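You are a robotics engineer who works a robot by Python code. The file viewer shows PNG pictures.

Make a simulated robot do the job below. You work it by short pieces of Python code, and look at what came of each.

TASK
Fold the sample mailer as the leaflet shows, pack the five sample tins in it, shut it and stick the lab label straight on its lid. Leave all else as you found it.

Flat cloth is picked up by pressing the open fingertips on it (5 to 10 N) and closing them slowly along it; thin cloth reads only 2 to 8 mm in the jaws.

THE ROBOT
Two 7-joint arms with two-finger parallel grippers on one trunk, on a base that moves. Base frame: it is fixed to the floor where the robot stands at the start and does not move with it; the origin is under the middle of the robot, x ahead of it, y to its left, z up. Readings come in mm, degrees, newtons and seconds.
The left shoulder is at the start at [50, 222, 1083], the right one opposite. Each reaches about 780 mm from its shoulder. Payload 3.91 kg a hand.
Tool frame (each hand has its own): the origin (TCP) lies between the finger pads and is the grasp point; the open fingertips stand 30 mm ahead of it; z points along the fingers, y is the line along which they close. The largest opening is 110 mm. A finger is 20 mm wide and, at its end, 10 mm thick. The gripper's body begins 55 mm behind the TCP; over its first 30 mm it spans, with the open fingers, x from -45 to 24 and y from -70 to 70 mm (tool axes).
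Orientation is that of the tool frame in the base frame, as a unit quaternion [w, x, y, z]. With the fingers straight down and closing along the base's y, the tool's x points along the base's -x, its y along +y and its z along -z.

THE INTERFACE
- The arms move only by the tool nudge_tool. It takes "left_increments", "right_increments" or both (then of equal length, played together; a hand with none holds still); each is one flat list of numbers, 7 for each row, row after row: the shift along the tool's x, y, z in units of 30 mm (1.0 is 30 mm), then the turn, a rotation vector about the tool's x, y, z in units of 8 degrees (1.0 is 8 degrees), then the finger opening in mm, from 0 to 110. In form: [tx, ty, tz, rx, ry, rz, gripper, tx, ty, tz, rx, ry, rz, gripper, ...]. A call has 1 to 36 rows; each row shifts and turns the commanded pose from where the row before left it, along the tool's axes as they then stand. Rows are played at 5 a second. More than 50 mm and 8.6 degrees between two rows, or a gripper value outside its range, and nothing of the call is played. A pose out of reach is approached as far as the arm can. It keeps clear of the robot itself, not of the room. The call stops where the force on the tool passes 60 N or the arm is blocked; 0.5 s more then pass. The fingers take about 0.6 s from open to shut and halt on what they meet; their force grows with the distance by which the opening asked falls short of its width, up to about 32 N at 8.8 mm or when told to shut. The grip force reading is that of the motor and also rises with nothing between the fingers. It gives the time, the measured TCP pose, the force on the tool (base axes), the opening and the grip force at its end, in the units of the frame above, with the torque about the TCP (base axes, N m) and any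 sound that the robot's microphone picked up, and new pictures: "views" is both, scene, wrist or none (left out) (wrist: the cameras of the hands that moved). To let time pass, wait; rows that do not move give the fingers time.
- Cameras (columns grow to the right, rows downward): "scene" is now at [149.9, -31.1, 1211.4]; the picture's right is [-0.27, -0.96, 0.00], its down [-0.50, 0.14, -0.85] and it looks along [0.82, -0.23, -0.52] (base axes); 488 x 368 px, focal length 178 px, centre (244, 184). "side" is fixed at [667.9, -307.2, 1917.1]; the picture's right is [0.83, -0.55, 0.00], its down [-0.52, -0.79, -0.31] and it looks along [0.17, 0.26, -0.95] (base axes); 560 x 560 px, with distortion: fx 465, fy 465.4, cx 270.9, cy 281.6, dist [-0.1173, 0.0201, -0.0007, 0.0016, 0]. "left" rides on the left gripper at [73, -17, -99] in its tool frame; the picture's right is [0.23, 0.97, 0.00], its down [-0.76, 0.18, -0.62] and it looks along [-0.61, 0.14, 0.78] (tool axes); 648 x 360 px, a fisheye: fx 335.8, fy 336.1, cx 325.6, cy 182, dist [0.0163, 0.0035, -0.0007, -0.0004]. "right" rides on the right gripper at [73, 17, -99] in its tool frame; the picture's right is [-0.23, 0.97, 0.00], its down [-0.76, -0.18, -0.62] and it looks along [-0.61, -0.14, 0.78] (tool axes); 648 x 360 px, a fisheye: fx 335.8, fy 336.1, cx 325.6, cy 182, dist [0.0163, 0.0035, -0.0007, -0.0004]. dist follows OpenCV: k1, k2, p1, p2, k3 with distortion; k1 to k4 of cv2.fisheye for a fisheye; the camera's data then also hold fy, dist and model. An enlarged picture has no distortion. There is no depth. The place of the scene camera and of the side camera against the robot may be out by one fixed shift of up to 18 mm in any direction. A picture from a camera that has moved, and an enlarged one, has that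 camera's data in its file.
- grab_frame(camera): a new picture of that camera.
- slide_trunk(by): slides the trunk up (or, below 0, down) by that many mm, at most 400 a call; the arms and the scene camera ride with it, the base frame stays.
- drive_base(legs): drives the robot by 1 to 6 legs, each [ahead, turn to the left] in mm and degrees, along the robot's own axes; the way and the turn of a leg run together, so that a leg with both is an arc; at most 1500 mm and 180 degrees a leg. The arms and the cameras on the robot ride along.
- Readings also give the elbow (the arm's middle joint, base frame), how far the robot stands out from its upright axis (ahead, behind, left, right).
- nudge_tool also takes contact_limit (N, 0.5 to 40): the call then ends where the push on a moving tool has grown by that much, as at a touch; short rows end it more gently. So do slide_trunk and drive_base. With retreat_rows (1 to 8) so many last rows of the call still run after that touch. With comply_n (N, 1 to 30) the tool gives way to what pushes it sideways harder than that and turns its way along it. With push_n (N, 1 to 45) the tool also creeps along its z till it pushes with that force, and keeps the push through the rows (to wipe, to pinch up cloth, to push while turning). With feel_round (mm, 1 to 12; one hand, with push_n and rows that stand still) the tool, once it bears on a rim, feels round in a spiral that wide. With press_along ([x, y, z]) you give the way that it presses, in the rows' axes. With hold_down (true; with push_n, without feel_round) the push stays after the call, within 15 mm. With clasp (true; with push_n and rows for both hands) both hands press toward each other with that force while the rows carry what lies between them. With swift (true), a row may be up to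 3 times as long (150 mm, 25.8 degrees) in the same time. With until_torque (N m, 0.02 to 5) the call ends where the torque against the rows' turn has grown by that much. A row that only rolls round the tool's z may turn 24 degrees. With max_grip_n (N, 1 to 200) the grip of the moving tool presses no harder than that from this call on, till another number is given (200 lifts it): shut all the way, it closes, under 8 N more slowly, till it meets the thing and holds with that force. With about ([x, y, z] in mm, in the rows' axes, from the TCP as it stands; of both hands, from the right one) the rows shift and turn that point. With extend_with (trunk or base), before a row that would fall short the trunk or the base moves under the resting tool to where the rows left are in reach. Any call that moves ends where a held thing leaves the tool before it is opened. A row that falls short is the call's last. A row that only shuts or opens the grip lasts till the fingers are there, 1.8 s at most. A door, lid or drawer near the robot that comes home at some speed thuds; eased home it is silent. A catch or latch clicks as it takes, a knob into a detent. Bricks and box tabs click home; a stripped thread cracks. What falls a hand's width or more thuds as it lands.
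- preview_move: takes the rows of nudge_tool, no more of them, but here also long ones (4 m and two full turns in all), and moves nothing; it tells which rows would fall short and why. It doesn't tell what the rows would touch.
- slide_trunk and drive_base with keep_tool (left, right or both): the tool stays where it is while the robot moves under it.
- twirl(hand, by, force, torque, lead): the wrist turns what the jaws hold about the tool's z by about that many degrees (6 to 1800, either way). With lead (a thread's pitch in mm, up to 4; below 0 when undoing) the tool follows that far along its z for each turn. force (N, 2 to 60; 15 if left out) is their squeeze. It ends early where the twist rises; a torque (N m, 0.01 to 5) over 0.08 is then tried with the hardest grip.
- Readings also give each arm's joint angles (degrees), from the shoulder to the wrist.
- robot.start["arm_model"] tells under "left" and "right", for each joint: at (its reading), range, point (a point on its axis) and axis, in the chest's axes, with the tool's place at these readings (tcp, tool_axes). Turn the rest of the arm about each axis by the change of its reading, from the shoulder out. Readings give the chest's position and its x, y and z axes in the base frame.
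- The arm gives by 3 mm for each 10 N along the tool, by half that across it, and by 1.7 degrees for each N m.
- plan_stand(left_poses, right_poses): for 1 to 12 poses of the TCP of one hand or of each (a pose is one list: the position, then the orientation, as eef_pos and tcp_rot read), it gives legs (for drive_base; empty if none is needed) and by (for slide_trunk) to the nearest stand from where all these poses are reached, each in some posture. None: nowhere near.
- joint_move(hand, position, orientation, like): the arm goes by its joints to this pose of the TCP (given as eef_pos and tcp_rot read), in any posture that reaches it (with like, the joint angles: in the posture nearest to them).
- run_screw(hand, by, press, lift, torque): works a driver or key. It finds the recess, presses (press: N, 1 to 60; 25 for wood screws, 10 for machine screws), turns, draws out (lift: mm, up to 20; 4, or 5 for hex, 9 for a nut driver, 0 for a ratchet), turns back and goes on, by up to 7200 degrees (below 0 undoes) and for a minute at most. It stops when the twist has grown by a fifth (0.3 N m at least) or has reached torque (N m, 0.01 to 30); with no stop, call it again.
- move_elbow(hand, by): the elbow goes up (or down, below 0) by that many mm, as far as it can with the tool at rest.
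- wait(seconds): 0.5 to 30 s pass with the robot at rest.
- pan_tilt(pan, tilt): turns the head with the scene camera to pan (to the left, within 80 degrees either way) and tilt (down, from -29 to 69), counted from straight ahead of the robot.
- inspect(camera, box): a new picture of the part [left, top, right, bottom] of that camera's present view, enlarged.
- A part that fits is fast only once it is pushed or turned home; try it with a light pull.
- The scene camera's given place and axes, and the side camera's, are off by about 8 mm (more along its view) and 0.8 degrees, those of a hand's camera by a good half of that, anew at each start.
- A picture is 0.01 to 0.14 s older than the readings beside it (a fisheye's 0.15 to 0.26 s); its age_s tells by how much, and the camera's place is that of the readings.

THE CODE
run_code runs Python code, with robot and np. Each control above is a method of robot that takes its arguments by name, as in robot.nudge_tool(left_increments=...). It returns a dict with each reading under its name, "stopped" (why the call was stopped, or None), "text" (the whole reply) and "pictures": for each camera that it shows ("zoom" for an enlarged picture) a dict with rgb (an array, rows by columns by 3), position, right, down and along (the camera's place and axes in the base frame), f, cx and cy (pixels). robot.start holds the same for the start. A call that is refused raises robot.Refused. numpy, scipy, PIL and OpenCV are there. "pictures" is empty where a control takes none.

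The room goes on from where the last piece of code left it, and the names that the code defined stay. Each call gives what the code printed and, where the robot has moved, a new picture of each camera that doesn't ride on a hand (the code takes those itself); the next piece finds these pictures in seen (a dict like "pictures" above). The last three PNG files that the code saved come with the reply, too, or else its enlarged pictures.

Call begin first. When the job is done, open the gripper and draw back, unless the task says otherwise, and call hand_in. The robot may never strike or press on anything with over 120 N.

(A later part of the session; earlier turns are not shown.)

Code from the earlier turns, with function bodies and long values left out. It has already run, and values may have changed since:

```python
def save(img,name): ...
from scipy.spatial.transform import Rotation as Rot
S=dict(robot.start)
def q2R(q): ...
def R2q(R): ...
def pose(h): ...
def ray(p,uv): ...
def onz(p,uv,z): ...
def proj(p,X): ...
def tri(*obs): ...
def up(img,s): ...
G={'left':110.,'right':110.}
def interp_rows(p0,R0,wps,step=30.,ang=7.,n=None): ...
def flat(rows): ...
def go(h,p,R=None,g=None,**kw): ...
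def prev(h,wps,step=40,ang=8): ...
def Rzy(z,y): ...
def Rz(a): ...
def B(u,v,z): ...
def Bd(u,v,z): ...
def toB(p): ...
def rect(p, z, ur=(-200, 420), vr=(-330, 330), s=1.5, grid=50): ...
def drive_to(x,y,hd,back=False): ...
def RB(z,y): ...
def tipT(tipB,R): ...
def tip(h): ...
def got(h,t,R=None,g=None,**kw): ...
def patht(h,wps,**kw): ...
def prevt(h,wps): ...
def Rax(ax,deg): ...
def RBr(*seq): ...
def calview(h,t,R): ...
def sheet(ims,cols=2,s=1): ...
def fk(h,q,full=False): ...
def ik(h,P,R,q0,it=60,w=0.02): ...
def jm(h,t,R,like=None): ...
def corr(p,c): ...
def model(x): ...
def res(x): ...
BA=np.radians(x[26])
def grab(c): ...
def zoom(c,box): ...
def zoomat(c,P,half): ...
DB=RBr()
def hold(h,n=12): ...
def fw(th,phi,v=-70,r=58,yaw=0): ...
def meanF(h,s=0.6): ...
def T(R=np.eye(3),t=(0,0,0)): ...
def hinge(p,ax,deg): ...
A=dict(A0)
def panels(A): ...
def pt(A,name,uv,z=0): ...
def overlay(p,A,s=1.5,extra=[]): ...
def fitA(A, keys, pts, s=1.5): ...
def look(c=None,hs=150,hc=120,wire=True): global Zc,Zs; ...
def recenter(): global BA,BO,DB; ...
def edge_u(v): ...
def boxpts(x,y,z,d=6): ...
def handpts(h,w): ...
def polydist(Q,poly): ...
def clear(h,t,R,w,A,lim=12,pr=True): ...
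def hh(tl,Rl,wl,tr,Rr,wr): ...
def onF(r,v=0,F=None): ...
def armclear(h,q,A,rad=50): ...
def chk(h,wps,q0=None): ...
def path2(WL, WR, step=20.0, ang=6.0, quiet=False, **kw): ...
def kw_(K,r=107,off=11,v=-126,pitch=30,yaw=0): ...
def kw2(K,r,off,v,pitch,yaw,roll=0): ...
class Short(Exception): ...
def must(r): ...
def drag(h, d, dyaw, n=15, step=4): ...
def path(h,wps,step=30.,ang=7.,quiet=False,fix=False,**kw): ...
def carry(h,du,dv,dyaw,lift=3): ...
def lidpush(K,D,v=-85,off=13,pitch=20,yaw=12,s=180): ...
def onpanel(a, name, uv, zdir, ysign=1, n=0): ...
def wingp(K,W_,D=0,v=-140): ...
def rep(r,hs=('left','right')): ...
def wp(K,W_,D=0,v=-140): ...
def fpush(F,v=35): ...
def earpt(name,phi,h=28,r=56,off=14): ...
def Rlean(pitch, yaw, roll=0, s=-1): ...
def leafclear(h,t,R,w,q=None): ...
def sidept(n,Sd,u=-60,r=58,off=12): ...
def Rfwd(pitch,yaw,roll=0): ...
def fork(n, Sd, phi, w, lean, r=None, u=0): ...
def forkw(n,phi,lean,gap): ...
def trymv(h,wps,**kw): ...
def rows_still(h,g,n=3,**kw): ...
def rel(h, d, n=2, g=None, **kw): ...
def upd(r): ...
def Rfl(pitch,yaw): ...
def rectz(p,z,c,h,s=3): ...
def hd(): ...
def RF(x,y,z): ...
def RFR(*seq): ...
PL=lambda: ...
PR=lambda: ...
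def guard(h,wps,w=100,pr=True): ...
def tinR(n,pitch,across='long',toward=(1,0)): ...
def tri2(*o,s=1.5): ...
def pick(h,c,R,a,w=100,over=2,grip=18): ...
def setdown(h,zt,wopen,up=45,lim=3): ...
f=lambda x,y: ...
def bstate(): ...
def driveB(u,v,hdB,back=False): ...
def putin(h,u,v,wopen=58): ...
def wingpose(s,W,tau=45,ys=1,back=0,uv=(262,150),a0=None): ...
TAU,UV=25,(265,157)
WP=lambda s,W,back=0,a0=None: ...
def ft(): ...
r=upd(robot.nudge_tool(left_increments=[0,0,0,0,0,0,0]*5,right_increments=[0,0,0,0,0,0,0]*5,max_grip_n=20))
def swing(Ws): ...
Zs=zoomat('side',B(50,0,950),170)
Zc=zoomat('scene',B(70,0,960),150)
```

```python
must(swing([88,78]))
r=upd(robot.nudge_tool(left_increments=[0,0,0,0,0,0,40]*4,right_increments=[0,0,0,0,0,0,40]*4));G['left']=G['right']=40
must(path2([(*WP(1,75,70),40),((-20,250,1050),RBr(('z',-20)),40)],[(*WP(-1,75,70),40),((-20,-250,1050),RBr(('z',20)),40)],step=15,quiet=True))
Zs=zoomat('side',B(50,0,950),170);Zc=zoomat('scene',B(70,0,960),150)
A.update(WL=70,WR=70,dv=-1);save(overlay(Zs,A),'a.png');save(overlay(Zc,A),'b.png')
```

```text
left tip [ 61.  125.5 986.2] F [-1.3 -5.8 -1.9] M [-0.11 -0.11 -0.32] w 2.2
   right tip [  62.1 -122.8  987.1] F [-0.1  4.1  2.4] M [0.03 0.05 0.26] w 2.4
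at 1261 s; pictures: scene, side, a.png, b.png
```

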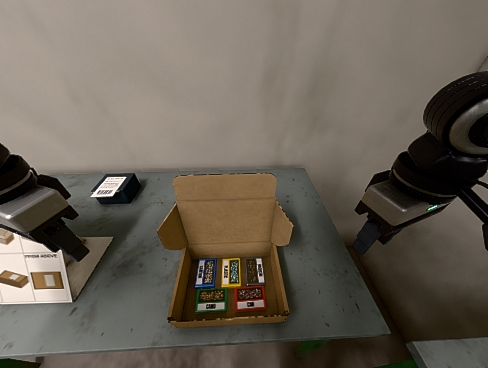

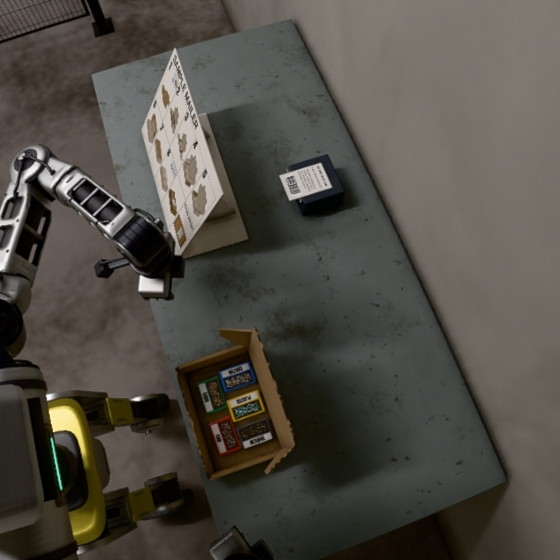

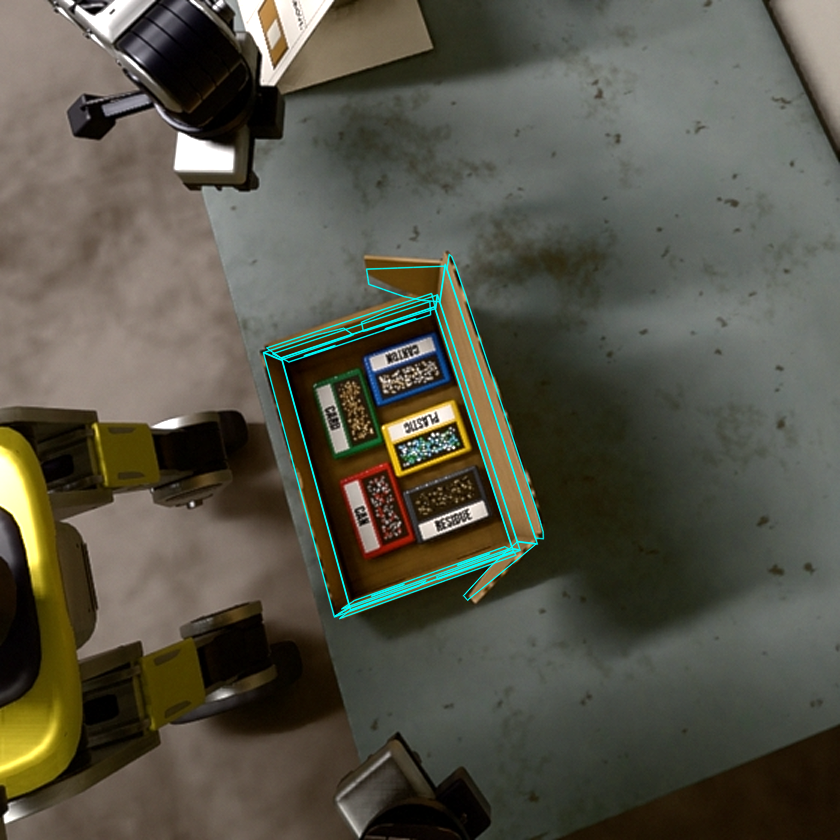

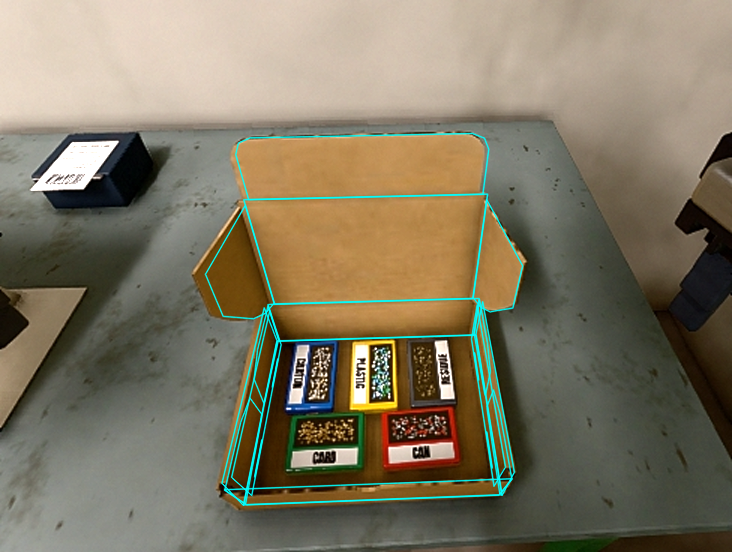

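```python
A.update(WL=63,WR=65,dv=0)
def tuckpose(T_,tau,ys,uv,back=0,a0=None):
    a=dict(A if a0 is None else a0,T=T_);zd=np.array([-np.cos(np.radians(tau)),np.sin(np.radians(tau))])
    return onpanel(a,'T',np.array(uv)-back*zd,zd,ys)
HL=((-35,123,858),DB)
for tau,uv in((0,(352,-30)),(45,(356,-75)),(70,(362,-78))):
    for ys in(1,-1):
        t,R=tuckpose(0,tau,ys,uv);print(tau,ys,'cam',np.round((Rz(BA).T@R)[:,0],2))
        guard('right',[((0,-230,1130),Rlean(60,0,0,-1)),tuckpose(0,tau,ys,uv,60)]+[tuckpose(T_,tau,ys,uv) for T_ in(0,33,66,100)])
        p_=tuckpose(100,tau,ys,uv);clear('right',*p_,3,dict(A,T=100),lim=20);print('   hh',hh(*HL,9,*p_,3))
```

```text
0 1 cam [-0. -1.  0.]
   [   0 -230 1130] [ 75  72 -54 121 117 -88  51] e 0 elb [-196. -523. 1213.]
   [ 113.  -30. 1130.] [  94    7  -71   74   92 -111  -23] e 0 elb [  -1. -269. 1254.]
   [ 109.  -30. 1070.] [  87   10  -74   79   88 -106  -22] e 0 elb [  -1. -280. 1221.]
   [  90.  -30. 1066.] [ 89  17 -83 114  63 -99   2] e 0 elb [  -8. -317. 1225.]
   [  76.  -30. 1053.] [  88   11 -105  129   23 -109   23] e 0 elb [  -3. -289. 1213.]
   [  72.  -30. 1033.] [  77    1 -129  118  -20 -114   29] e 40 elb [ -10. -241. 1149.]
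   margins [ 76  24  18  15  47   1 121] min elbow z 1149 max elbow u 0 leaflet 394 forearm-lid 87
   clear right [  72.  -30. 1033.] [('fing', 'T', 0)]
   hh 38
0 -1 cam [0. 1. 0.]
   [   0 -230 1130] [ 75  72 -54 121 117 -88  51] e 0 elb [-196. -523. 1213.]
   [ 113.  -30. 1130.] [  98    9  -79   74   99 -106  157] e 0 elb [  -4. -275. 1277.]
   [ 109.  -30. 1070.] [  92   11  -82   79   95 -100  158] e 0 elb [  -2. -285. 1245.]
   [  90.  -30. 1066.] [  84   16  -78  114   59 -103  171] e 0 elb [  -8. -313. 1203.]
   [  76.  -30. 1053.] [  58   13  -83  129   -3 -114  171] e 1 elb [ -48. -298. 1074.]
   [  72.  -30. 1033.] [ 39  17 -95 117 -59 -98 171] e 0 elb [-116. -317. 1004.]
   margins [72 32 52 15 47  1  1] min elbow z 1004 max elbow u -2 leaflet 348 forearm-lid 108
   clear right [  72.  -30. 1033.] [('fing', 'T', 0)]
   hh 3
45 1 cam [-0.05 -0.71 -0.71]
   [   0 -230 1130] [ 75  72 -54 121 117 -88  51] e 0 elb [-196. -523. 1213.]
   [ 112. -117. 1117.] [ 69  43 -52  95 109 -83 -40] e 0 elb [ -84. -439. 1158.]
   [ 109.  -75. 1074.] [ 65  39 -55  97 104 -77 -38] e 0 elb [ -76. -421. 1138.]
   [  88.  -75. 1070.] [ 56  51 -55 124  77 -55 -39] e 0 elb [-130. -468. 1127.]
   [  73.  -75. 1055.] [ 34  57 -55 137  29 -34 -36] e 0 elb [-194. -486. 1091.]
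   [  68.  -75. 1033.] [ -1  43 -36 127 -20  -3 -41] e 0 elb [-288. -437. 1003.]
   margins [ 65  62  84   7  47  15 121] min elbow z 1003 max elbow u -76 leaflet 469 forearm-lid 105
   clear right [  68.  -75. 1033.] [('fing', 'T', 0), ('fing', 'WR', 17), ('body', 'WR', 10)]
   hh 140
45 -1 cam [0.05 0.71 0.71]
   [   0 -230 1130] [ 75  72 -54 121 117 -88  51] e 0 elb [-196. -523. 1213.]
   [ 112. -117. 1117.] [ 80  47 -68  95 118 -75 136] e 0 elb [ -89. -454. 1198.]
   [ 109.  -75. 1074.] [ 76  43 -71  97 113 -68 139] e 0 elb [ -75. -437. 1180.]
   [  88.  -75. 1070.] [ 72  56 -74 124  81 -45 143] e 0 elb [-126. -482. 1176.]
   [  73.  -75. 1055.] [ 49  61 -71 137  20 -30 159] e 0 elb [-177. -497. 1128.]
   [  68.  -75. 1033.] [  1  45 -39 127 -47  -5 167] e 0 elb [-281. -444. 1009.]
   margins [67 66 72  7 46 15  5] min elbow z 1009 max elbow u -75 leaflet 469 forearm-lid 105
   clear right [  68.  -75. 1033.] [('fing', 'T', 0), ('fing', 'WR', 17), ('body', 'WR', 10)]
   hh 140
70 1 cam [-0.07 -0.34 -0.94]
   [   0 -230 1130] [ 75  72 -54 121 117 -88  51] e 0 elb [-196. -523. 1213.]
   [ 111. -134. 1101.] [ 51  50 -45  94 129 -69 -61] e 0 elb [-136. -466. 1114.]
   [ 109.  -78. 1080.] [ 51  44 -49  96 123 -62 -58] e 0 elb [-119. -444. 1099.]
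   [  85.  -78. 1075.] [ 39  51 -43 112 113 -47 -82] e 0 elb [-166. -469. 1084.]
   [  67.  -78. 1057.] [  21   51  -35  119  111  -35 -119] e 0 elb [-217. -470. 1053.]
   [  62.  -78. 1032.] [   4   37  -21  114  117  -41 -171] e 0 elb [-267. -415.  988.]
   margins [70 60 84 15 35 15  1] min elbow z 988 max elbow u -119 leaflet 476 forearm-lid 101
   clear right [  62.  -78. 1032.] [('fing', 'T', 0), ('fing', 'WR', 0), ('body', 'WR', 12)]
   hh 143
70 -1 cam [0.07 0.34 0.94]
   [   0 -230 1130] [ 75  72 -54 121 117 -88  51] e 0 elb [-196. -523. 1213.]
   [ 111. -134. 1101.] [ 64  56 -64  94 141 -62 111] e 0 elb [-134. -483. 1158.]
   [ 109.  -78. 1080.] [ 64  50 -68  96 136 -54 114] e 0 elb [-113. -462. 1144.]
   [  85.  -78. 1075.] [ 53  57 -63 112 127 -37  90] e 0 elb [-156. -488. 1133.]
   [  67.  -78. 1057.] [ 33  59 -52 119 126 -25  50] e 0 elb [-200. -492. 1096.]
   [  62.  -78. 1032.] [  9  45 -31 114 130 -33  -1] e 0 elb [-251. -448. 1017.]
   margins [75 68 79 15 23 15 58] min elbow z 1017 max elbow u -113 leaflet 476 forearm-lid 101
   clear right [  62.  -78. 1032.] [('fing', 'T', 0), ('fing', 'WR', 0), ('body', 'WR', 12)]
   hh 143
at 1261 s; pictures: none, as the robot has not moved
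```

```python
TP=lambda T_,back=0:tuckpose(T_,28,1,(354,-55),back)
guard('right',[((0,-230,1130),Rlean(60,0,0,-1)),TP(0,60)]+[TP(T_) for T_ in(0,33,66,85,100)]+[TP(80),TP(80,60)])
clear('right',*TP(100),3,dict(A,T=100),lim=25);print(hh(*HL,9,*TP(100),3),hh(*HL,9,*TP(80,60),40))
clear('left',*HL,45,A,lim=25)
guard('left',[((-35,150,960),DB),((-35,123,905),DB),HL])
```

```text
[   0 -230 1130] [ 75  72 -54 121 117 -88  51] e 0 elb [-196. -523. 1213.]
   [ 113.  -83. 1125.] [ 80  31 -58  92 100 -95 -29] e 0 elb [ -38. -388. 1194.]
   [ 109.  -55. 1072.] [ 75  29 -62  94  95 -88 -28] e 0 elb [ -38. -377. 1168.]
   [  89.  -55. 1068.] [ 70  40 -66 125  63 -74 -18] e 0 elb [ -73. -426. 1155.]
   [  75.  -55. 1054.] [ 54  45 -78 141   6 -67 -10] e 0 elb [-116. -443. 1102.]
   [  71.  -55. 1042.] [ 42  46 -84 137 -32 -60  -6] e 0 elb [-152. -445. 1065.]
   [  70.  -55. 1033.] [ 34  45 -85 129 -61 -54   4] e 0 elb [-174. -441. 1043.]
   [  71.  -55. 1045.] [ 43  45 -81 139 -21 -61  -9] e 0 elb [-146. -445. 1069.]
   [  20.  -83. 1058.] [ 38  55 -83 143 -27 -64  -8] e 59 elb [-184. -478. 1084.]
   margins [ 90  52  62   1  47  15 121] min elbow z 1043 max elbow u -38 leaflet 447 forearm-lid 116
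   clear right [  70.  -55. 1033.] [('fing', 'T', 0)]
108 135
   clear left [-35 123 858] [('fing', 'FL', 20), ('fing', 'SL', 18), ('fing', 'IL', 17)]
   [-35 150 960] [  57   53  -67  135   74 -101   78] e 0 elb [-113.  424. 1132.]
   [-35 123 905] [ 52  47 -73 130  63 -97  79] e 0 elb [-107.  401. 1101.]
   [-35 123 858] [ 47  46 -77 125  56 -91  77] e 0 elb [-117.  400. 1085.]
   margins [105  69  70   8  73  11  93] min elbow z 1085 max elbow u -107 leaflet 149 forearm-lid 55
at 1261 s; pictures: none, as the robot has not moved
```

```python
r=upd(robot.drive_base(legs=[[-50,0]]));bstate()
guard('right',[((0,-230,1130),Rlean(60,0,0,-1)),TP(0,60)]+[TP(T_) for T_ in(0,33,66,85,100)]+[TP(72),TP(72,45)])
must(patht('left',[((-35,150,960),DB,45),((-35,123,905),DB,45)],step=20,quiet=True,fix=True))
must(patht('left',[((-35,123,858),DB,45)],step=6,quiet=True,contact_limit=4))
G['left']=0
r=upd(robot.nudge_tool(left_increments=[0,0,0,0,0,0,0]*5,max_grip_n=20));rep(r,('left',))
must(patht('right',[((0,-230,1130),Rlean(60,0,0,-1),30),((60,-130,1150),TP(0)[1],30),(*TP(0,65),30)],step=22,quiet=True,fix=True))
save(grab('right')['rgb'],'c.png')
Zs=zoomat('side',B(50,0,1000),170);save(overlay(Zs,A),'a.png')
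```

```text
axis B [-389.  -20.] hd B -1.1 chest z 1228.2 [372.0, 293.0, 569.0, 540.0] None
   [   0 -230 1130] [ 77  64 -55 109 113 -92  47] e 0 elb [-208. -504. 1206.]
   [ 113.  -83. 1125.] [ 83  25 -59  76  98 -96 -38] e 0 elb [ -74. -358. 1203.]
   [ 109.  -55. 1072.] [ 77  23 -62  79  94 -90 -37] e 0 elb [ -74. -349. 1176.]
   [  89.  -55. 1068.] [ 71  37 -66 114  66 -71 -26] e 0 elb [-114. -412. 1155.]
   [  75.  -55. 1054.] [ 55  44 -73 132  13 -60 -15] e 0 elb [-160. -437. 1103.]
   [  71.  -55. 1042.] [ 41  44 -75 130 -24 -51  -9] e 0 elb [-197. -436. 1060.]
   [  70.  -55. 1033.] [ 30  42 -73 121 -57 -44   3] e 0 elb [-227. -427. 1029.]
   [  73.  -55. 1050.] [ 49  44 -72 132   2 -57 -15] e 0 elb [-174. -436. 1084.]
   [  36.  -76. 1065.] [ 48  50 -71 142   2 -61 -14] e 0 elb [-195. -460. 1095.]
   margins [ 87  46  72   2  51  14 125] min elbow z 1029 max elbow u -74 leaflet 447 forearm-lid 116
 left tip=[-36.9 121.6 859.1] z=[ 0.  0. -1.] y=[-0.01  1.    0.  ] F=[ 0.8  0.3 -0.1] w=9.0 g=19.3 J=[50, 43, -74, 116, 59, -91, 70] elb=[-151.  389. 1083.]
  TXT: ['stops so far: 2']
at 1276 s; pictures: scene, side, c.png, a.png
```

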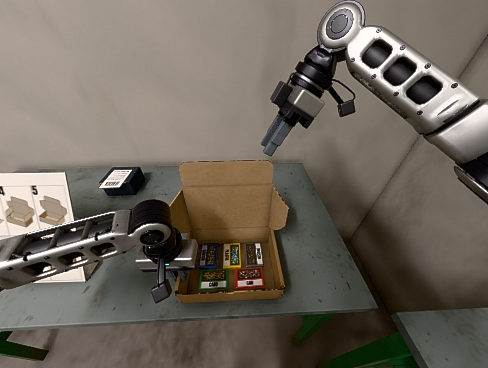

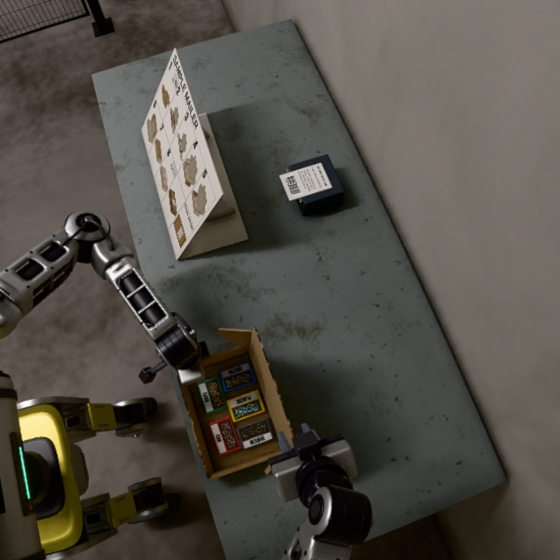

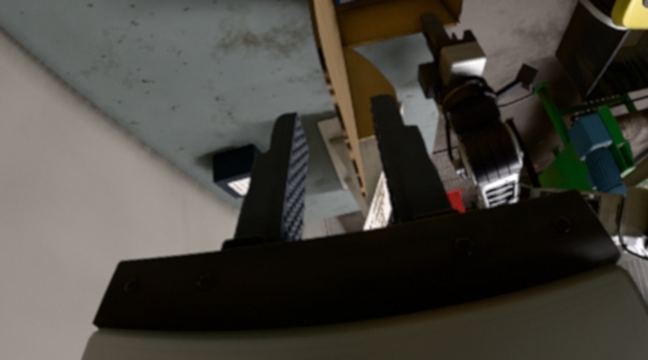

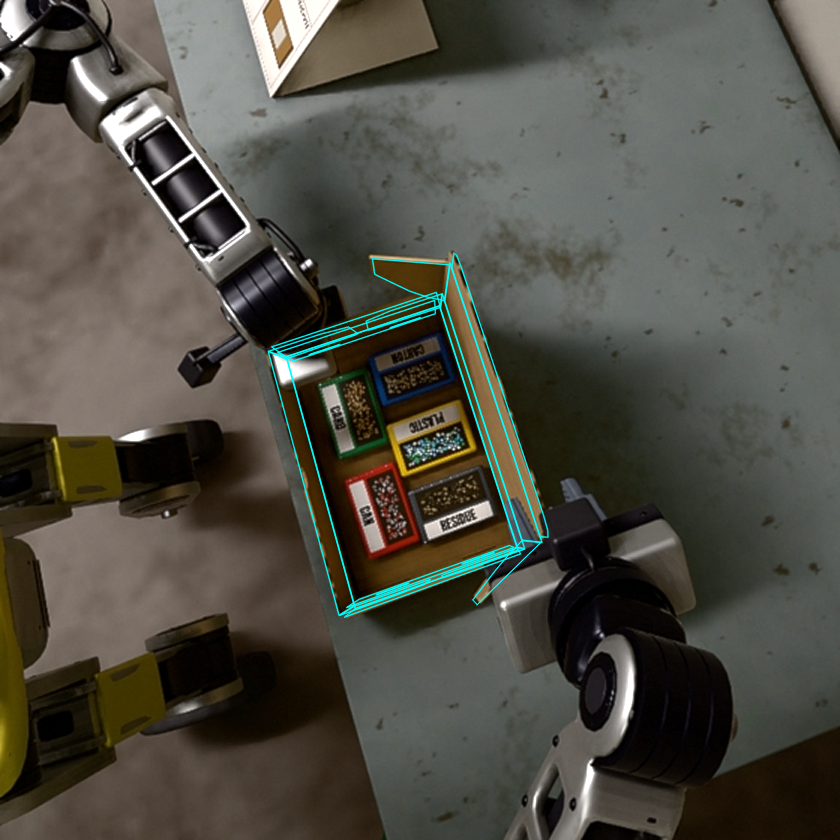

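```python
must(patht('right',[(*TP(0,0),30)],step=6,quiet=True,contact_limit=3))
save(grab('right')['rgb'],'c.png')
G['right']=0
r=upd(robot.nudge_tool(right_increments=[0,0,0,0,0,0,0]*5,max_grip_n=20));ft()
def tswing(Ts):
    r=patht('right',[(*TP(T_),0) for T_ in Ts],step=8,ang=3.4,quiet=True);ft();return r
must(tswing([10,20]));must(tswing([30,40,55]))
Zs=zoomat('side',B(50,0,950),170);Zc=zoomat('scene',B(70,0,960),150)
A.update(T=55);save(overlay(Zs,A),'a.png');save(overlay(Zc,A),'b.png')
```

```text
left tip [-36.8 121.6 859.1] F [-0.4  0.2  0.1] M [-0.02  0.03  0.03] w 9.0
   right tip [ 112.4  -56.1 1071.8] F [-1.  -0.1  1.3] M [-0.03  0.    0.18] w 2.4
   left tip [-36.7 122.  859.1] F [ 1.7  2.  -0.3] M [ 0.07 -0.01  0.16] w 9.0
   right tip [  94.3  -54.4 1072.5] F [-2.1 -2.9 -0.1] M [-0.21  0.29  0.32] w 2.3
   left tip [-36.5 121.9 859.1] F [2.6 3.2 1. ] M [ 0.09 -0.01  0.14] w 9.0
   right tip [  78.3  -54.6 1060.6] F [-2.  -3.2  1.4] M [-0.03  0.22  0.49] w 2.4
at 1288 s; pictures: scene, side, c.png, a.png, b.png
```

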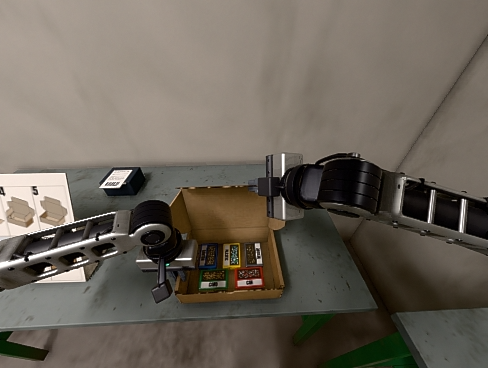

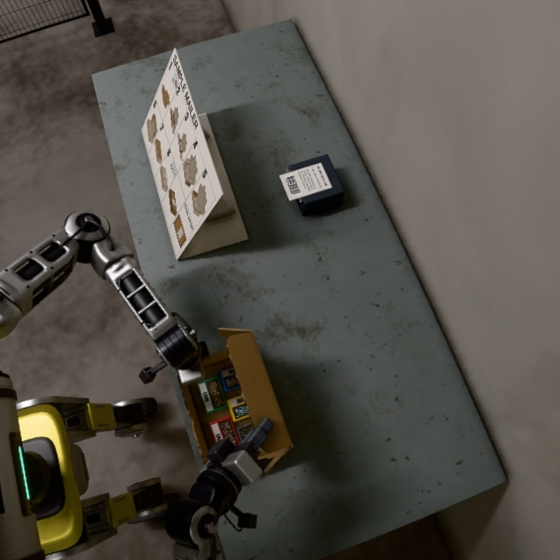

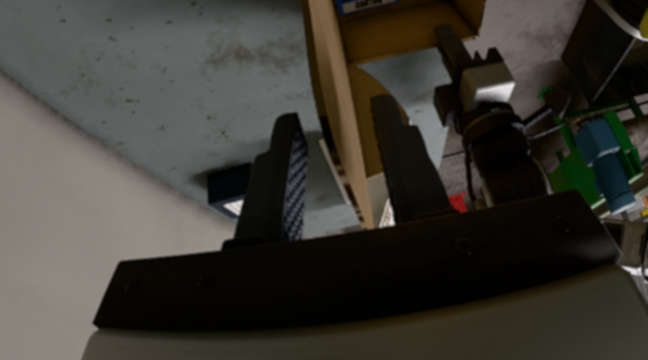

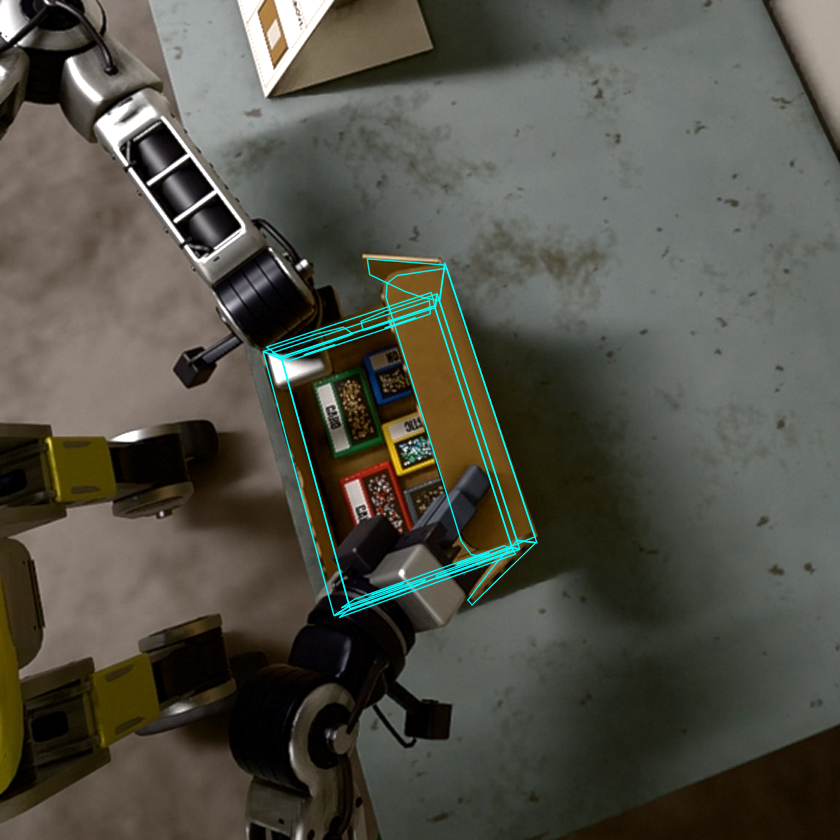

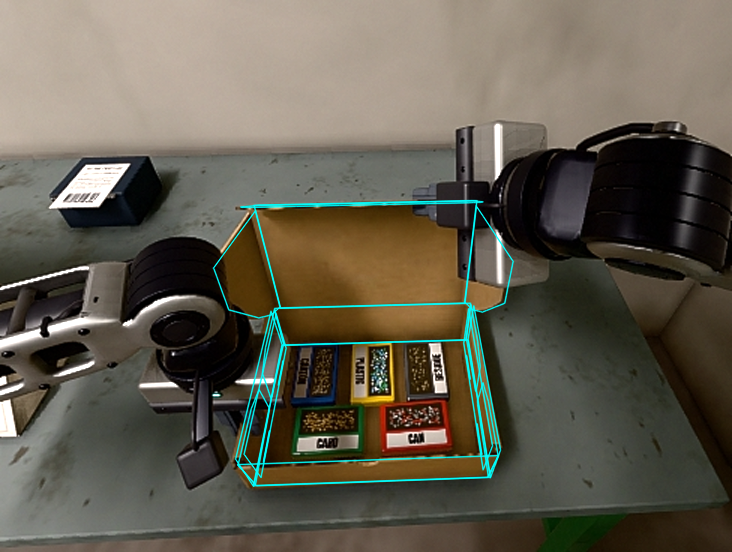

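```python
must(tswing([65,75,85]));must(tswing([93,100]))
Zs=zoomat('side',B(50,0,950),170);save(overlay(Zs,dict(A,T=100)),'c.png')
must(tswing([88,76]))
rows_still('right',36,4)
t,R=TP(74,45)
must(patht('right',[(t,R,36),(t+[-5,-70,10],R,36),((-10,-260,1060),Rlean(50,0,0,-1),36)],step=15))
Zs=zoomat('side',B(50,0,950),170);Zc=zoomat('scene',B(70,0,960),150)
A.update(T=68);save(overlay(Zs,A),'a.png');save(overlay(Zc,A),'b.png')
```

```text
left tip [-36.6 121.9 859.1] F [ 1.7  2.7 -0.1] M [ 0.18 -0.    0.18] w 9.0
   right tip [  72.7  -55.6 1041. ] F [-1.2 -4.   2.8] M [-0.03  0.07  0.17] w 2.1
   left tip [-36.7 121.9 859.1] F [1.2 1.5 0.1] M [ 0.12 -0.01  0.13] w 9.0
   right tip [  68.3  -56.1 1032.6] F [-0.7 -3.   1.7] M [0.07 0.03 0.25] w 2.1
   left tip [-36.8 121.9 859.1] F [0.5 2.1 1.1] M [ 0.08 -0.06  0.22] w 9.0
   right tip [  75.1  -55.5 1048.3] F [ 0.8 -3.1  1.4] M [-0.07 -0.05  0.02] w 2.1
 right tip=[  74.9  -55.  1048. ] z=[ 0.84  0.46 -0.28] y=[-0.31 -0.   -0.95] F=[-0.1  0.4  0. ] w=36.5 g=0.0 J=[46, 43, -72, 131, -6, -56, -15] elb=[-176. -433. 1072.]
  TXT: ['stops so far: 2']
 right tip=[  32.9 -117.8 1066.7] z=[ 0.83  0.48 -0.3 ] y=[-0.34  0.   -0.94] F=[ 0.2 -0.3  0. ] w=36.5 g=0.0 J=[44, 61, -69, 144, -2, -50, -11] elb=[-236. -497. 1122.]
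  TXT: ['right hand out of reach, approached as far as the arm can: row 8 (row 8: joint 4 at its end (1 is at the shoulder); short by 14.0 mm and 0.0 degrees)', 'stops so far: 2']
   ERR [ 18.13 147.18  -7.28] 139.1
Traceback (most recent call last):
  File "code179", line 6, in <module>
    must(patht('right',[(t,R,36),(t+[-5,-70,10],R,36),((-10,-260,1060),Rlean(50,0,0,-1),36)],step=15))
    ~~~~^^^^^^^^^^^^^^^^^^^^^^^^^^^^^^^^^^^^^^^^^^^^^^^^^^^^^^^^^^^^^^^^^^^^^^^^^^^^^^^^^^^^^^^^^^^^^^
  File "code47", line 5, in must
    if r['bad'] or r['stopped']: raise Short('move fell short')
                                 ^^^^^^^^^^^^^^^^^^^^^^^^^^^^^^
Short: move fell short
at 1298 s; pictures: scene, side, c.png
```

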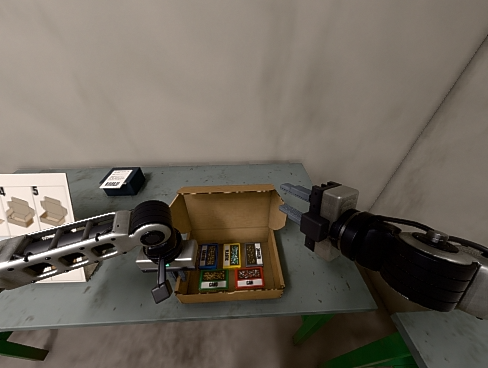

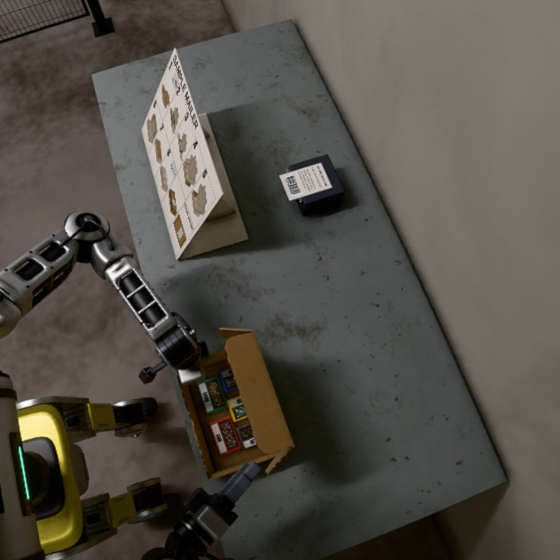

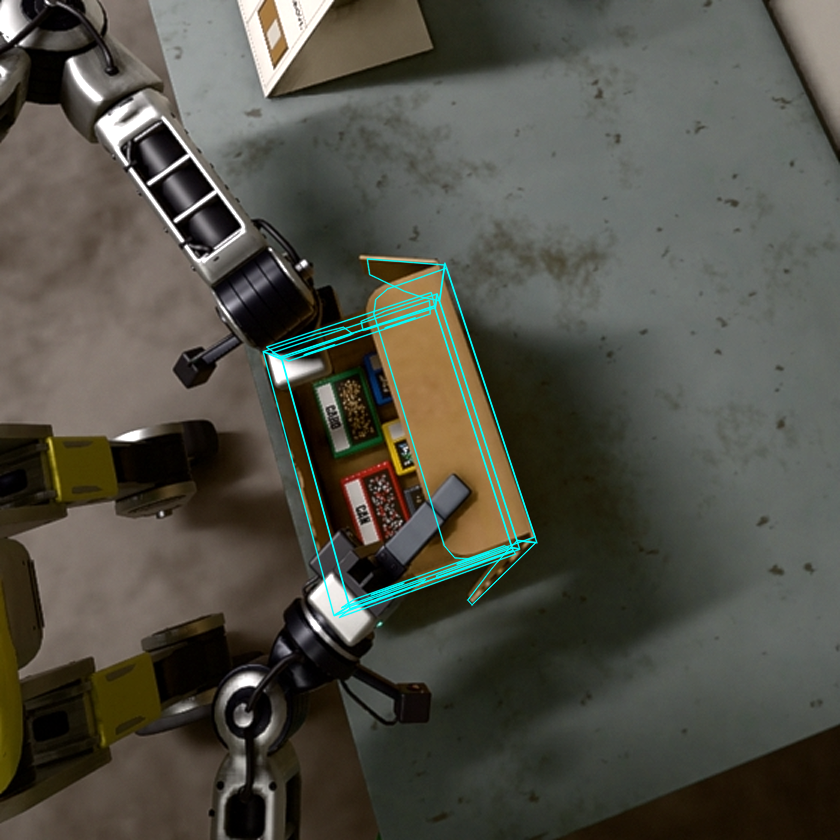

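```python
rows_still('left',40,4)
rel('left',(0,0,50),4)
must(patht('left',[((-45,230,960),DB,0)],step=20,quiet=True))
A.update(T=68)
def presspose(s,D,W,roll=0,out=0,pitch=30):
    n='WL' if s>0 else 'WR';a=dict(A,D=D);a[n]=W
    C=pt(a,n,(283,s*143.5))+[0,s*1.5,0]
    return C-10*np.array([0,-s*np.sin(np.radians(pitch)),np.cos(np.radians(pitch))])+[0,s*out,0],Rlean(pitch,0,roll,s)
for h,s in(('left',1),('right',-1)):
  for roll in(0,180,90,-90):
    print(h,roll,'cam',np.round((Rz(BA).T@presspose(s,0,97,roll)[1])[:,0],2))
    mid=[((60,-170,1060),Rlean(25,-30,roll if roll else 0,s))] if s<0 else []
    guard(h,mid+[presspose(s,0,97,roll,50),presspose(s,0,97,roll),presspose(s,34,97,roll),presspose(s,68,97,roll)])
```

```text
left tip=[-37.  121.4 859. ] z=[ 0. -0. -1.] y=[-0.01  1.   -0.  ] F=[-0.5  0.5 -0.5] w=40.0 g=0.1 J=[50, 43, -75, 116, 59, -90, 70] elb=[-149.  384. 1088.]
  TXT: ['stops so far: 2']
left 0 cam [-1. -0.  0.]
   [ 76. 169. 995.] [ 44  58 -47  86 126 -72  10] e 0 elb [-200.  443. 1115.]
   [ 76. 119. 995.] [ 45  54 -50  90 121 -67  16] e 0 elb [-186.  430. 1106.]
   [  8. 119. 963.] [ 33  63 -49 104 123 -57  13] e 0 elb [-236.  458. 1112.]
   [-30. 119. 899.] [ 23  63 -51 104 123 -50   4] e 0 elb [-259.  460. 1098.]
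   margins [ 89  77  88  22  38  27 120] min elbow z 1098 max elbow u -186 leaflet 21 forearm-lid 124
left 180 cam [ 1.  0. -0.]
   [ 76. 169. 995.] [ 63  63 -76  86 141 -64 171] e 0 elb [-190.  455. 1165.]
   [ 76. 119. 995.] [  83   59 -103   90  153  -52  171] e 0 elb [-160.  443. 1203.]
   [  8. 119. 963.] [  86   66 -115  104  156  -42  170] e 0 elb [-192.  464. 1211.]
   [-30. 119. 899.] [  74   66 -115  104  158  -36  158] e 0 elb [-198.  464. 1184.]
   margins [83 73 31 22  6  8  1] min elbow z 1123 max elbow u -150 leaflet 11 forearm-lid 120
left 90 cam [-0.    0.5  -0.87]
   [ 76. 169. 995.] [ 44  58 -48  86 126 -72 -80] e 0 elb [-200.  444. 1117.]
   [ 76. 119. 995.] [ 46  54 -51  90 122 -66 -74] e 0 elb [-186.  431. 1108.]
   [  8. 119. 963.] [ 34  63 -50 104 123 -56 -77] e 0 elb [-235.  459. 1114.]
   [-30. 119. 899.] [ 24  63 -52 104 123 -50 -87] e 0 elb [-258.  460. 1100.]
   margins [90 72 86 17 38 26 85] min elbow z 1100 max elbow u -186 leaflet 21 forearm-lid 124
left -90 cam [-0.   -0.5   0.87]
   [ 76. 169. 995.] [ 45  58 -49  86 126 -72 100] e 0 elb [-200.  444. 1118.]
   [ 76. 119. 995.] [ 46  54 -51  90 122 -66 106] e 0 elb [-186.  431. 1109.]
   [  8. 119. 963.] [ 34  63 -51 104 124 -56 103] e 0 elb [-235.  459. 1115.]
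   [-30. 119. 899.] [ 24  64 -52 104 124 -50  93] e 0 elb [-257.  460. 1101.]
   margins [90 77 87 22 38 21 66] min elbow z 1101 max elbow u -186 leaflet 21 forearm-lid 124
right 0 cam [-1. -0.  0.]
   [  60 -170 1060] [ 37  69 -44 119 105 -33  54] e 0 elb [-270. -517. 1144.]
   [  76. -169.  995.] [ 45  49 -47  86 119 -71  16] e 0 elb [-194. -461. 1095.]
   [  76. -119.  995.] [ 47  45 -50  90 114 -66  22] e 0 elb [-179. -444. 1087.]
   [   8. -119.  963.] [ 36  53 -50 104 114 -58  22] e 0 elb [-229. -474. 1083.]
   [ -30. -119.  899.] [ 26  54 -51 104 112 -51  13] e 0 elb [-258. -476. 1067.]
   margins [ 92  68  80   1  45  44 118] min elbow z 1067 max elbow u -179 leaflet 490 forearm-lid 126
right 180 cam [ 1. -0. -0.]
   [  60 -170 1060] [  84   75  -99  119  128  -19 -142] e 0 elb [-254. -525. 1217.]
   [  76. -169.  995.] [  69   56  -83   86  140  -59 -171] e 0 elb [-179. -481. 1166.]
   [  76. -119.  995.] [  68   51  -82   90  135  -53 -169] e 0 elb [-162. -465. 1156.]
   [   8. -119.  963.] [  61   59  -84  104  133  -44 -170] e 0 elb [-202. -491. 1152.]
   [ -30. -119.  899.] [  43   59  -75  104  126  -42 -171] e 0 elb [-231. -490. 1111.]
   margins [69 72 27  3 20 56  1] min elbow z 1111 max elbow u -162 leaflet 490 forearm-lid 126
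right 90 cam [-0.   -0.5  -0.87]
   [  60 -170 1060] [ 59  74 -71 119 115 -25 -42] e 0 elb [-262. -524. 1184.]
   [  76. -169.  995.] [ 58  54 -67  86 131 -63 -80] e 0 elb [-186. -476. 1137.]
   [  76. -119.  995.] [ 59  50 -70  90 127 -58 -74] e 0 elb [-168. -461. 1131.]
   [   8. -119.  963.] [ 52  58 -71 104 126 -48 -75] e 0 elb [-211. -488. 1128.]
   [ -30. -119.  899.] [ 42  59 -73 104 125 -42 -84] e 0 elb [-232. -489. 1108.]
   margins [108  73  74   1  33  52  88] min elbow z 1108 max elbow u -168 leaflet 515 forearm-lid 126
right -90 cam [-0.    0.5   0.87]
   [  60 -170 1060] [ 114   70 -134  119  -17   13  -82] e 0 elb [-239. -519. 1265.]
   [  76. -169.  995.] [  95   53 -121   86  -13   52 -103] e 0 elb [-155. -472. 1235.]
   [  76. -119.  995.] [  94   48 -121   90  -13   45 -100] e 0 elb [-136. -455. 1236.]
   [   8. -119.  963.] [  92   55 -124  104  -16   35 -103] e 0 elb [-167. -481. 1226.]
   [ -30. -119.  899.] [  80   56 -122  104  -15   30 -113] e 0 elb [-175. -483. 1188.]
   margins [ 56  71  13   1 147  63  59] min elbow z 1132 max elbow u -136 leaflet 513 forearm-lid 126
at 1302 s; pictures: scene, side
```

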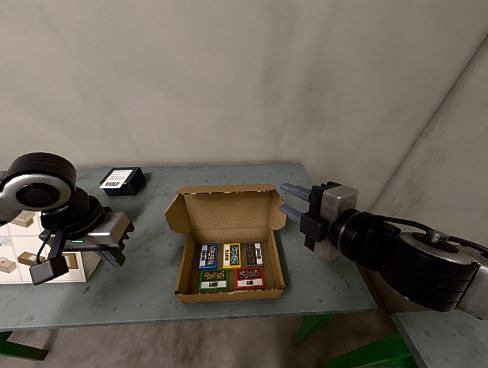

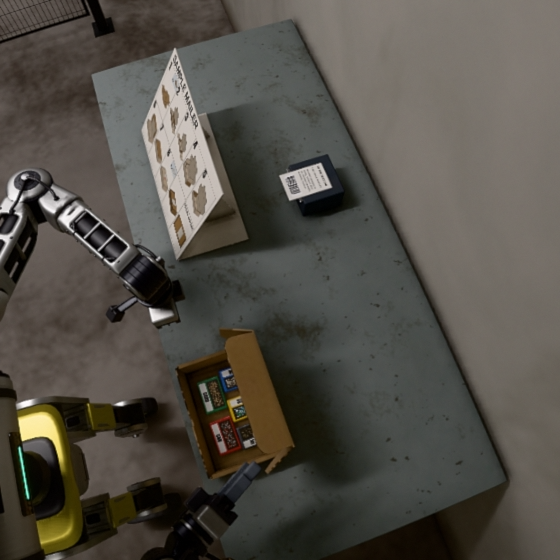

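```python
PP=lambda s,D,W,out=0:presspose(s,D,W,0,out,38)
Rn=pose('right')[1]
WR_=[((45,-160,1072),Rz(np.radians(30))@Rn),((65,-185,1065),Rlean(35,-5,100,-1)),((70,-185,1040),Rlean(38,0,0,-1)),PP(-1,0,97,38)]
guard('right',WR_+[PP(-1,0,97),PP(-1,34,97),PP(-1,68,97)])
WL_=[((0,200,1010),Rlean(55,0,0,1)),PP(1,0,97,38)]
guard('left',WL_+[PP(1,0,97),PP(1,34,97),PP(1,68,97)])
for w in WR_: clear('right',*w,30,A,lim=20)
for w in WL_: clear('left',*w,0,A,lim=20)
for D in(0,34,68): clear('left',*PP(1,D,97),0,dict(A,D=D,WL=97,WR=97),lim=15)
```

```text
[  45 -160 1072] [ 122   69 -146  123   39   15  -39] e 6 elb [-242. -517. 1278.]
   [  65 -185 1065] [ 124   52 -146   98   -4   47   71] e 1 elb [-182. -473. 1324.]
   [  70 -185 1040] [ 120   47 -146   92   -3   51  167] e 2 elb [-159. -456. 1322.]
   [  76. -158.  996.] [ 111   43 -143   90   -1   45  163] e 0 elb [-133. -441. 1297.]
   [  76. -120.  996.] [ 110   39 -141   92    0   40  165] e 0 elb [-119. -424. 1299.]
   [   8. -120.  964.] [ 110   46 -144  107   -2   29  161] e 0 elb [-141. -451. 1289.]
   [ -30. -120.  899.] [  97   48 -142  109   -4   22  153] e 0 elb [-142. -460. 1242.]
   margins [ 41  62   1   3 123  64   5] min elbow z 1151 max elbow u -119 leaflet 485 forearm-lid 116
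   [   0  200 1010] [ 50  73 -51 112 109 -73  33] e 0 elb [-243.  481. 1175.]
   [ 76. 158. 996.] [ 48  57 -50  90 117 -71  19] e 0 elb [-191.  442. 1124.]
   [ 76. 120. 996.] [ 50  54 -52  93 114 -68  24] e 0 elb [-178.  430. 1117.]
   [  8. 120. 964.] [ 39  63 -52 108 114 -58  24] e 0 elb [-227.  459. 1123.]
   [-30. 120. 899.] [ 29  65 -55 109 112 -49  16] e 0 elb [-250.  463. 1112.]
   margins [ 95  74  88  19  47  26 118] min elbow z 1112 max elbow u -178 leaflet 53 forearm-lid 115
   clear right [  45 -160 1072] []
   clear right [  65 -185 1065] []
   clear right [  70 -185 1040] []
   clear right [  76. -158.  996.] [('fing', 'WR', 7)]
   clear left [   0  200 1010] []
   clear left [ 76. 158. 996.] [('fing', 'WL', 14)]
   clear left [ 76. 120. 996.] [('fing', 'WL', -1)]
   clear left [  8. 120. 964.] [('fing', 'D', 13), ('fing', 'WL', -1)]
   clear left [-30. 120. 899.] [('fing', 'D', 13), ('fing', 'SL', 12), ('fing', 'IL', 14), ('fing', 'WL', -1)]
at 1302 s; pictures: none, as the robot has not moved
```

```python
def jpath(h,t,R,like,n=10,via=None):
    q0=np.array(S[h+'_joint angles'],float);q1,e,a,_=ik(h,tipT(t,R),R,np.array(like,float))
    p_,R_=fk(h,q0)[:2];p0,R0=pose(h);dp=p0-p_;dR=R0@R_.T
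    out=[]
    for i in range(1,n+1):
        f=i/n;q=q0+(q1-q0)*f
        if via is not None: q=q+np.array(via)*np.sin(np.pi*f)
        p,Rr=fk(h,q)[:2];p=p+dp*(1-f);Rr=Rot.from_rotvec(Rot.from_matrix(dR).as_rotvec()*(1-f)).as_matrix()@Rr
        out.append((toB(p+30*Rr[:,2]),Rr))
    print('q1',np.round(q1),round(e));return out
W=jpath('right',(50,-215,1050),Rlean(42,0,0,-1),[55,55,-55,95,112,-70,25])
guard('right',W+[PP(-1,0,97,42)])
for w in W: clear('right',*w,20,A,lim=40)
```

```text
q1 [ 53.  59. -47.  97. 115. -79.  28.] 0
   [  55. -144. 1037.] [ 46  62 -68 139  10 -53  -7] e 0 elb [-232. -497. 1125.]
   [  69. -169. 1011.] [ 47  61 -66 134  21 -56  -2] e 0 elb [-228. -497. 1129.]
   [  77. -192.  990.] [ 49  61 -65 130  33 -58   2] e 0 elb [-225. -497. 1132.]
   [  78. -209.  975.] [ 50  61 -63 125  45 -61   5] e 0 elb [-223. -497. 1135.]
   [  76. -221.  966.] [ 51  61 -61 120  57 -63   9] e 0 elb [-220. -496. 1137.]
   [  70. -227.  966.] [ 52  61 -59 116  69 -66  13] e 0 elb [-218. -496. 1139.]
   [  64. -227.  973.] [ 53  60 -56 111  81 -69  16] e 0 elb [-216. -495. 1141.]
   [  58. -224.  990.] [ 53  60 -54 106  93 -72  20] e 0 elb [-214. -495. 1143.]
   [  53. -219. 1015.] [ 54  60 -51 101 104 -75  24] e 0 elb [-212. -494. 1144.]
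   [  50. -215. 1050.] [ 54  59 -48  97 116 -78  28] e 0 elb [-210. -493. 1145.]
   [  76. -162.  996.] [ 51  49 -51  90 112 -71  24] e 0 elb [-183. -461. 1109.]
   margins [111  72  78   2  48  37 144] min elbow z 1109 max elbow u -183 leaflet 525 forearm-lid 151
   clear right [  55. -144. 1037.] [('fing', 'T', 25), ('fing', 'WR', 6)]
   clear right [  69. -169. 1011.] [('fing', 'WR', 14)]
   clear right [  77. -192.  990.] [('fing', 'WR', 32)]
   clear right [  78. -209.  975.] []
   clear right [  76. -221.  966.] []
   clear right [  70. -227.  966.] []
   clear right [  64. -227.  973.] []
   clear right [  58. -224.  990.] []
   clear right [  53. -219. 1015.] []
   clear right [  50. -215. 1050.] []
at 1302 s; pictures: none, as the robot has not moved
```

```python
W=jpath('right',(50,-215,1050),Rlean(42,0,0,-1),[55,55,-55,95,112,-70,25],via=[22,8,-10,0,0,0,0])
guard('right',W+[PP(-1,0,97,42)])
for w in W: clear('right',*w,20,A,lim=40)
```

```text
q1 [ 53.  59. -47.  97. 115. -79.  28.] 0
   [  69. -159. 1061.] [ 49  63 -67 139  10 -53  -9] e 0 elb [-233. -502. 1137.]
   [  97. -203. 1063.] [ 53  65 -64 134  22 -57  -7] e 0 elb [-231. -506. 1150.]
   [ 115. -242. 1067.] [ 56  66 -61 130  33 -61  -3] e 0 elb [-231. -509. 1161.]
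   [ 123. -271. 1070.] [ 58  66 -58 125  44 -65   1] e 0 elb [-230. -510. 1168.]
   [ 122. -288. 1068.] [ 60  66 -55 120  55 -69   5] e 0 elb [-228. -510. 1172.]
   [ 115. -291. 1061.] [ 61  65 -53 116  66 -72  10] e 0 elb [-224. -508. 1173.]
   [ 103. -281. 1053.] [ 60  64 -52 111  78 -74  15] e 0 elb [-219. -505. 1170.]
   [  86. -261. 1045.] [ 59  62 -50 106  90 -76  20] e 0 elb [-214. -502. 1164.]
   [  68. -237. 1043.] [ 57  61 -49 101 102 -77  24] e 0 elb [-211. -497. 1154.]
   [  50. -215. 1050.] [ 53  59 -47  97 115 -79  28] e 0 elb [-209. -493. 1143.]
   [  76. -162.  996.] [ 50  49 -51  90 111 -72  24] e 0 elb [-183. -460. 1107.]
   margins [109  72  79   1  49  36 144] min elbow z 1107 max elbow u -183 leaflet 527 forearm-lid 176
   clear right [  69. -159. 1061.] [('fing', 'T', 37), ('fing', 'WR', 31)]
   clear right [  97. -203. 1063.] []
   clear right [ 115. -242. 1067.] []
   clear right [ 123. -271. 1070.] []
   clear right [ 122. -288. 1068.] []
   clear right [ 115. -291. 1061.] []
   clear right [ 103. -281. 1053.] []
   clear right [  86. -261. 1045.] []
   clear right [  68. -237. 1043.] []
   clear right [  50. -215. 1050.] []
at 1302 s; pictures: none, as the robot has not moved
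```

```python
must(patht('right',[(*w,0) for w in W],step=25))
must(path2([((0,200,1010),Rlean(55,0,0,1),0),(*PP(1,0,97,42),0)],[((60,-200,1030),Rlean(40,0,0,-1),0),(*PP(-1,0,97,42),0)],step=15))
Zs=zoomat('side',B(50,0,950),170);Zc=zoomat('scene',B(70,0,960),150)
save(overlay(Zs,A),'a.png');save(overlay(Zc,A),'b.png')
save(sheet([grab('left')['rgb'],grab('right')['rgb']],2,1),'c.png')
```

```text
right tip=[  50.7 -215.8 1047.7] z=[ 0.    0.74 -0.67] y=[0.   0.67 0.74] F=[ 0.5  0.2 -0.6] w=0.0 g=1.6 J=[54, 59, -46, 97, 115, -79, 28] elb=[-210. -496. 1139.]
  TXT: ['stops so far: 2']
 left tip=[ 71.6 161.  996.4] z=[-0.01 -0.78 -0.62] y=[ 0.01  0.62 -0.78] F=[-0.5 -1.1  1.1] w=0.0 g=24.4 J=[50, 58, -52, 91, 118, -71, 18] elb=[-195.  444. 1129.]
 right tip=[  75.3 -161.5  997.4] z=[ 0.    0.79 -0.62] y=[0.   0.62 0.79] F=[-0.1 -0.5 -0.8] w=0.0 g=1.5 J=[51, 49, -51, 90, 111, -72, 25] elb=[-183. -462. 1104.]
  TXT: ['stops so far: 2']
   err [4.4 1.8]
at 1311 s; pictures: scene, side, a.png, b.png, c.png
```

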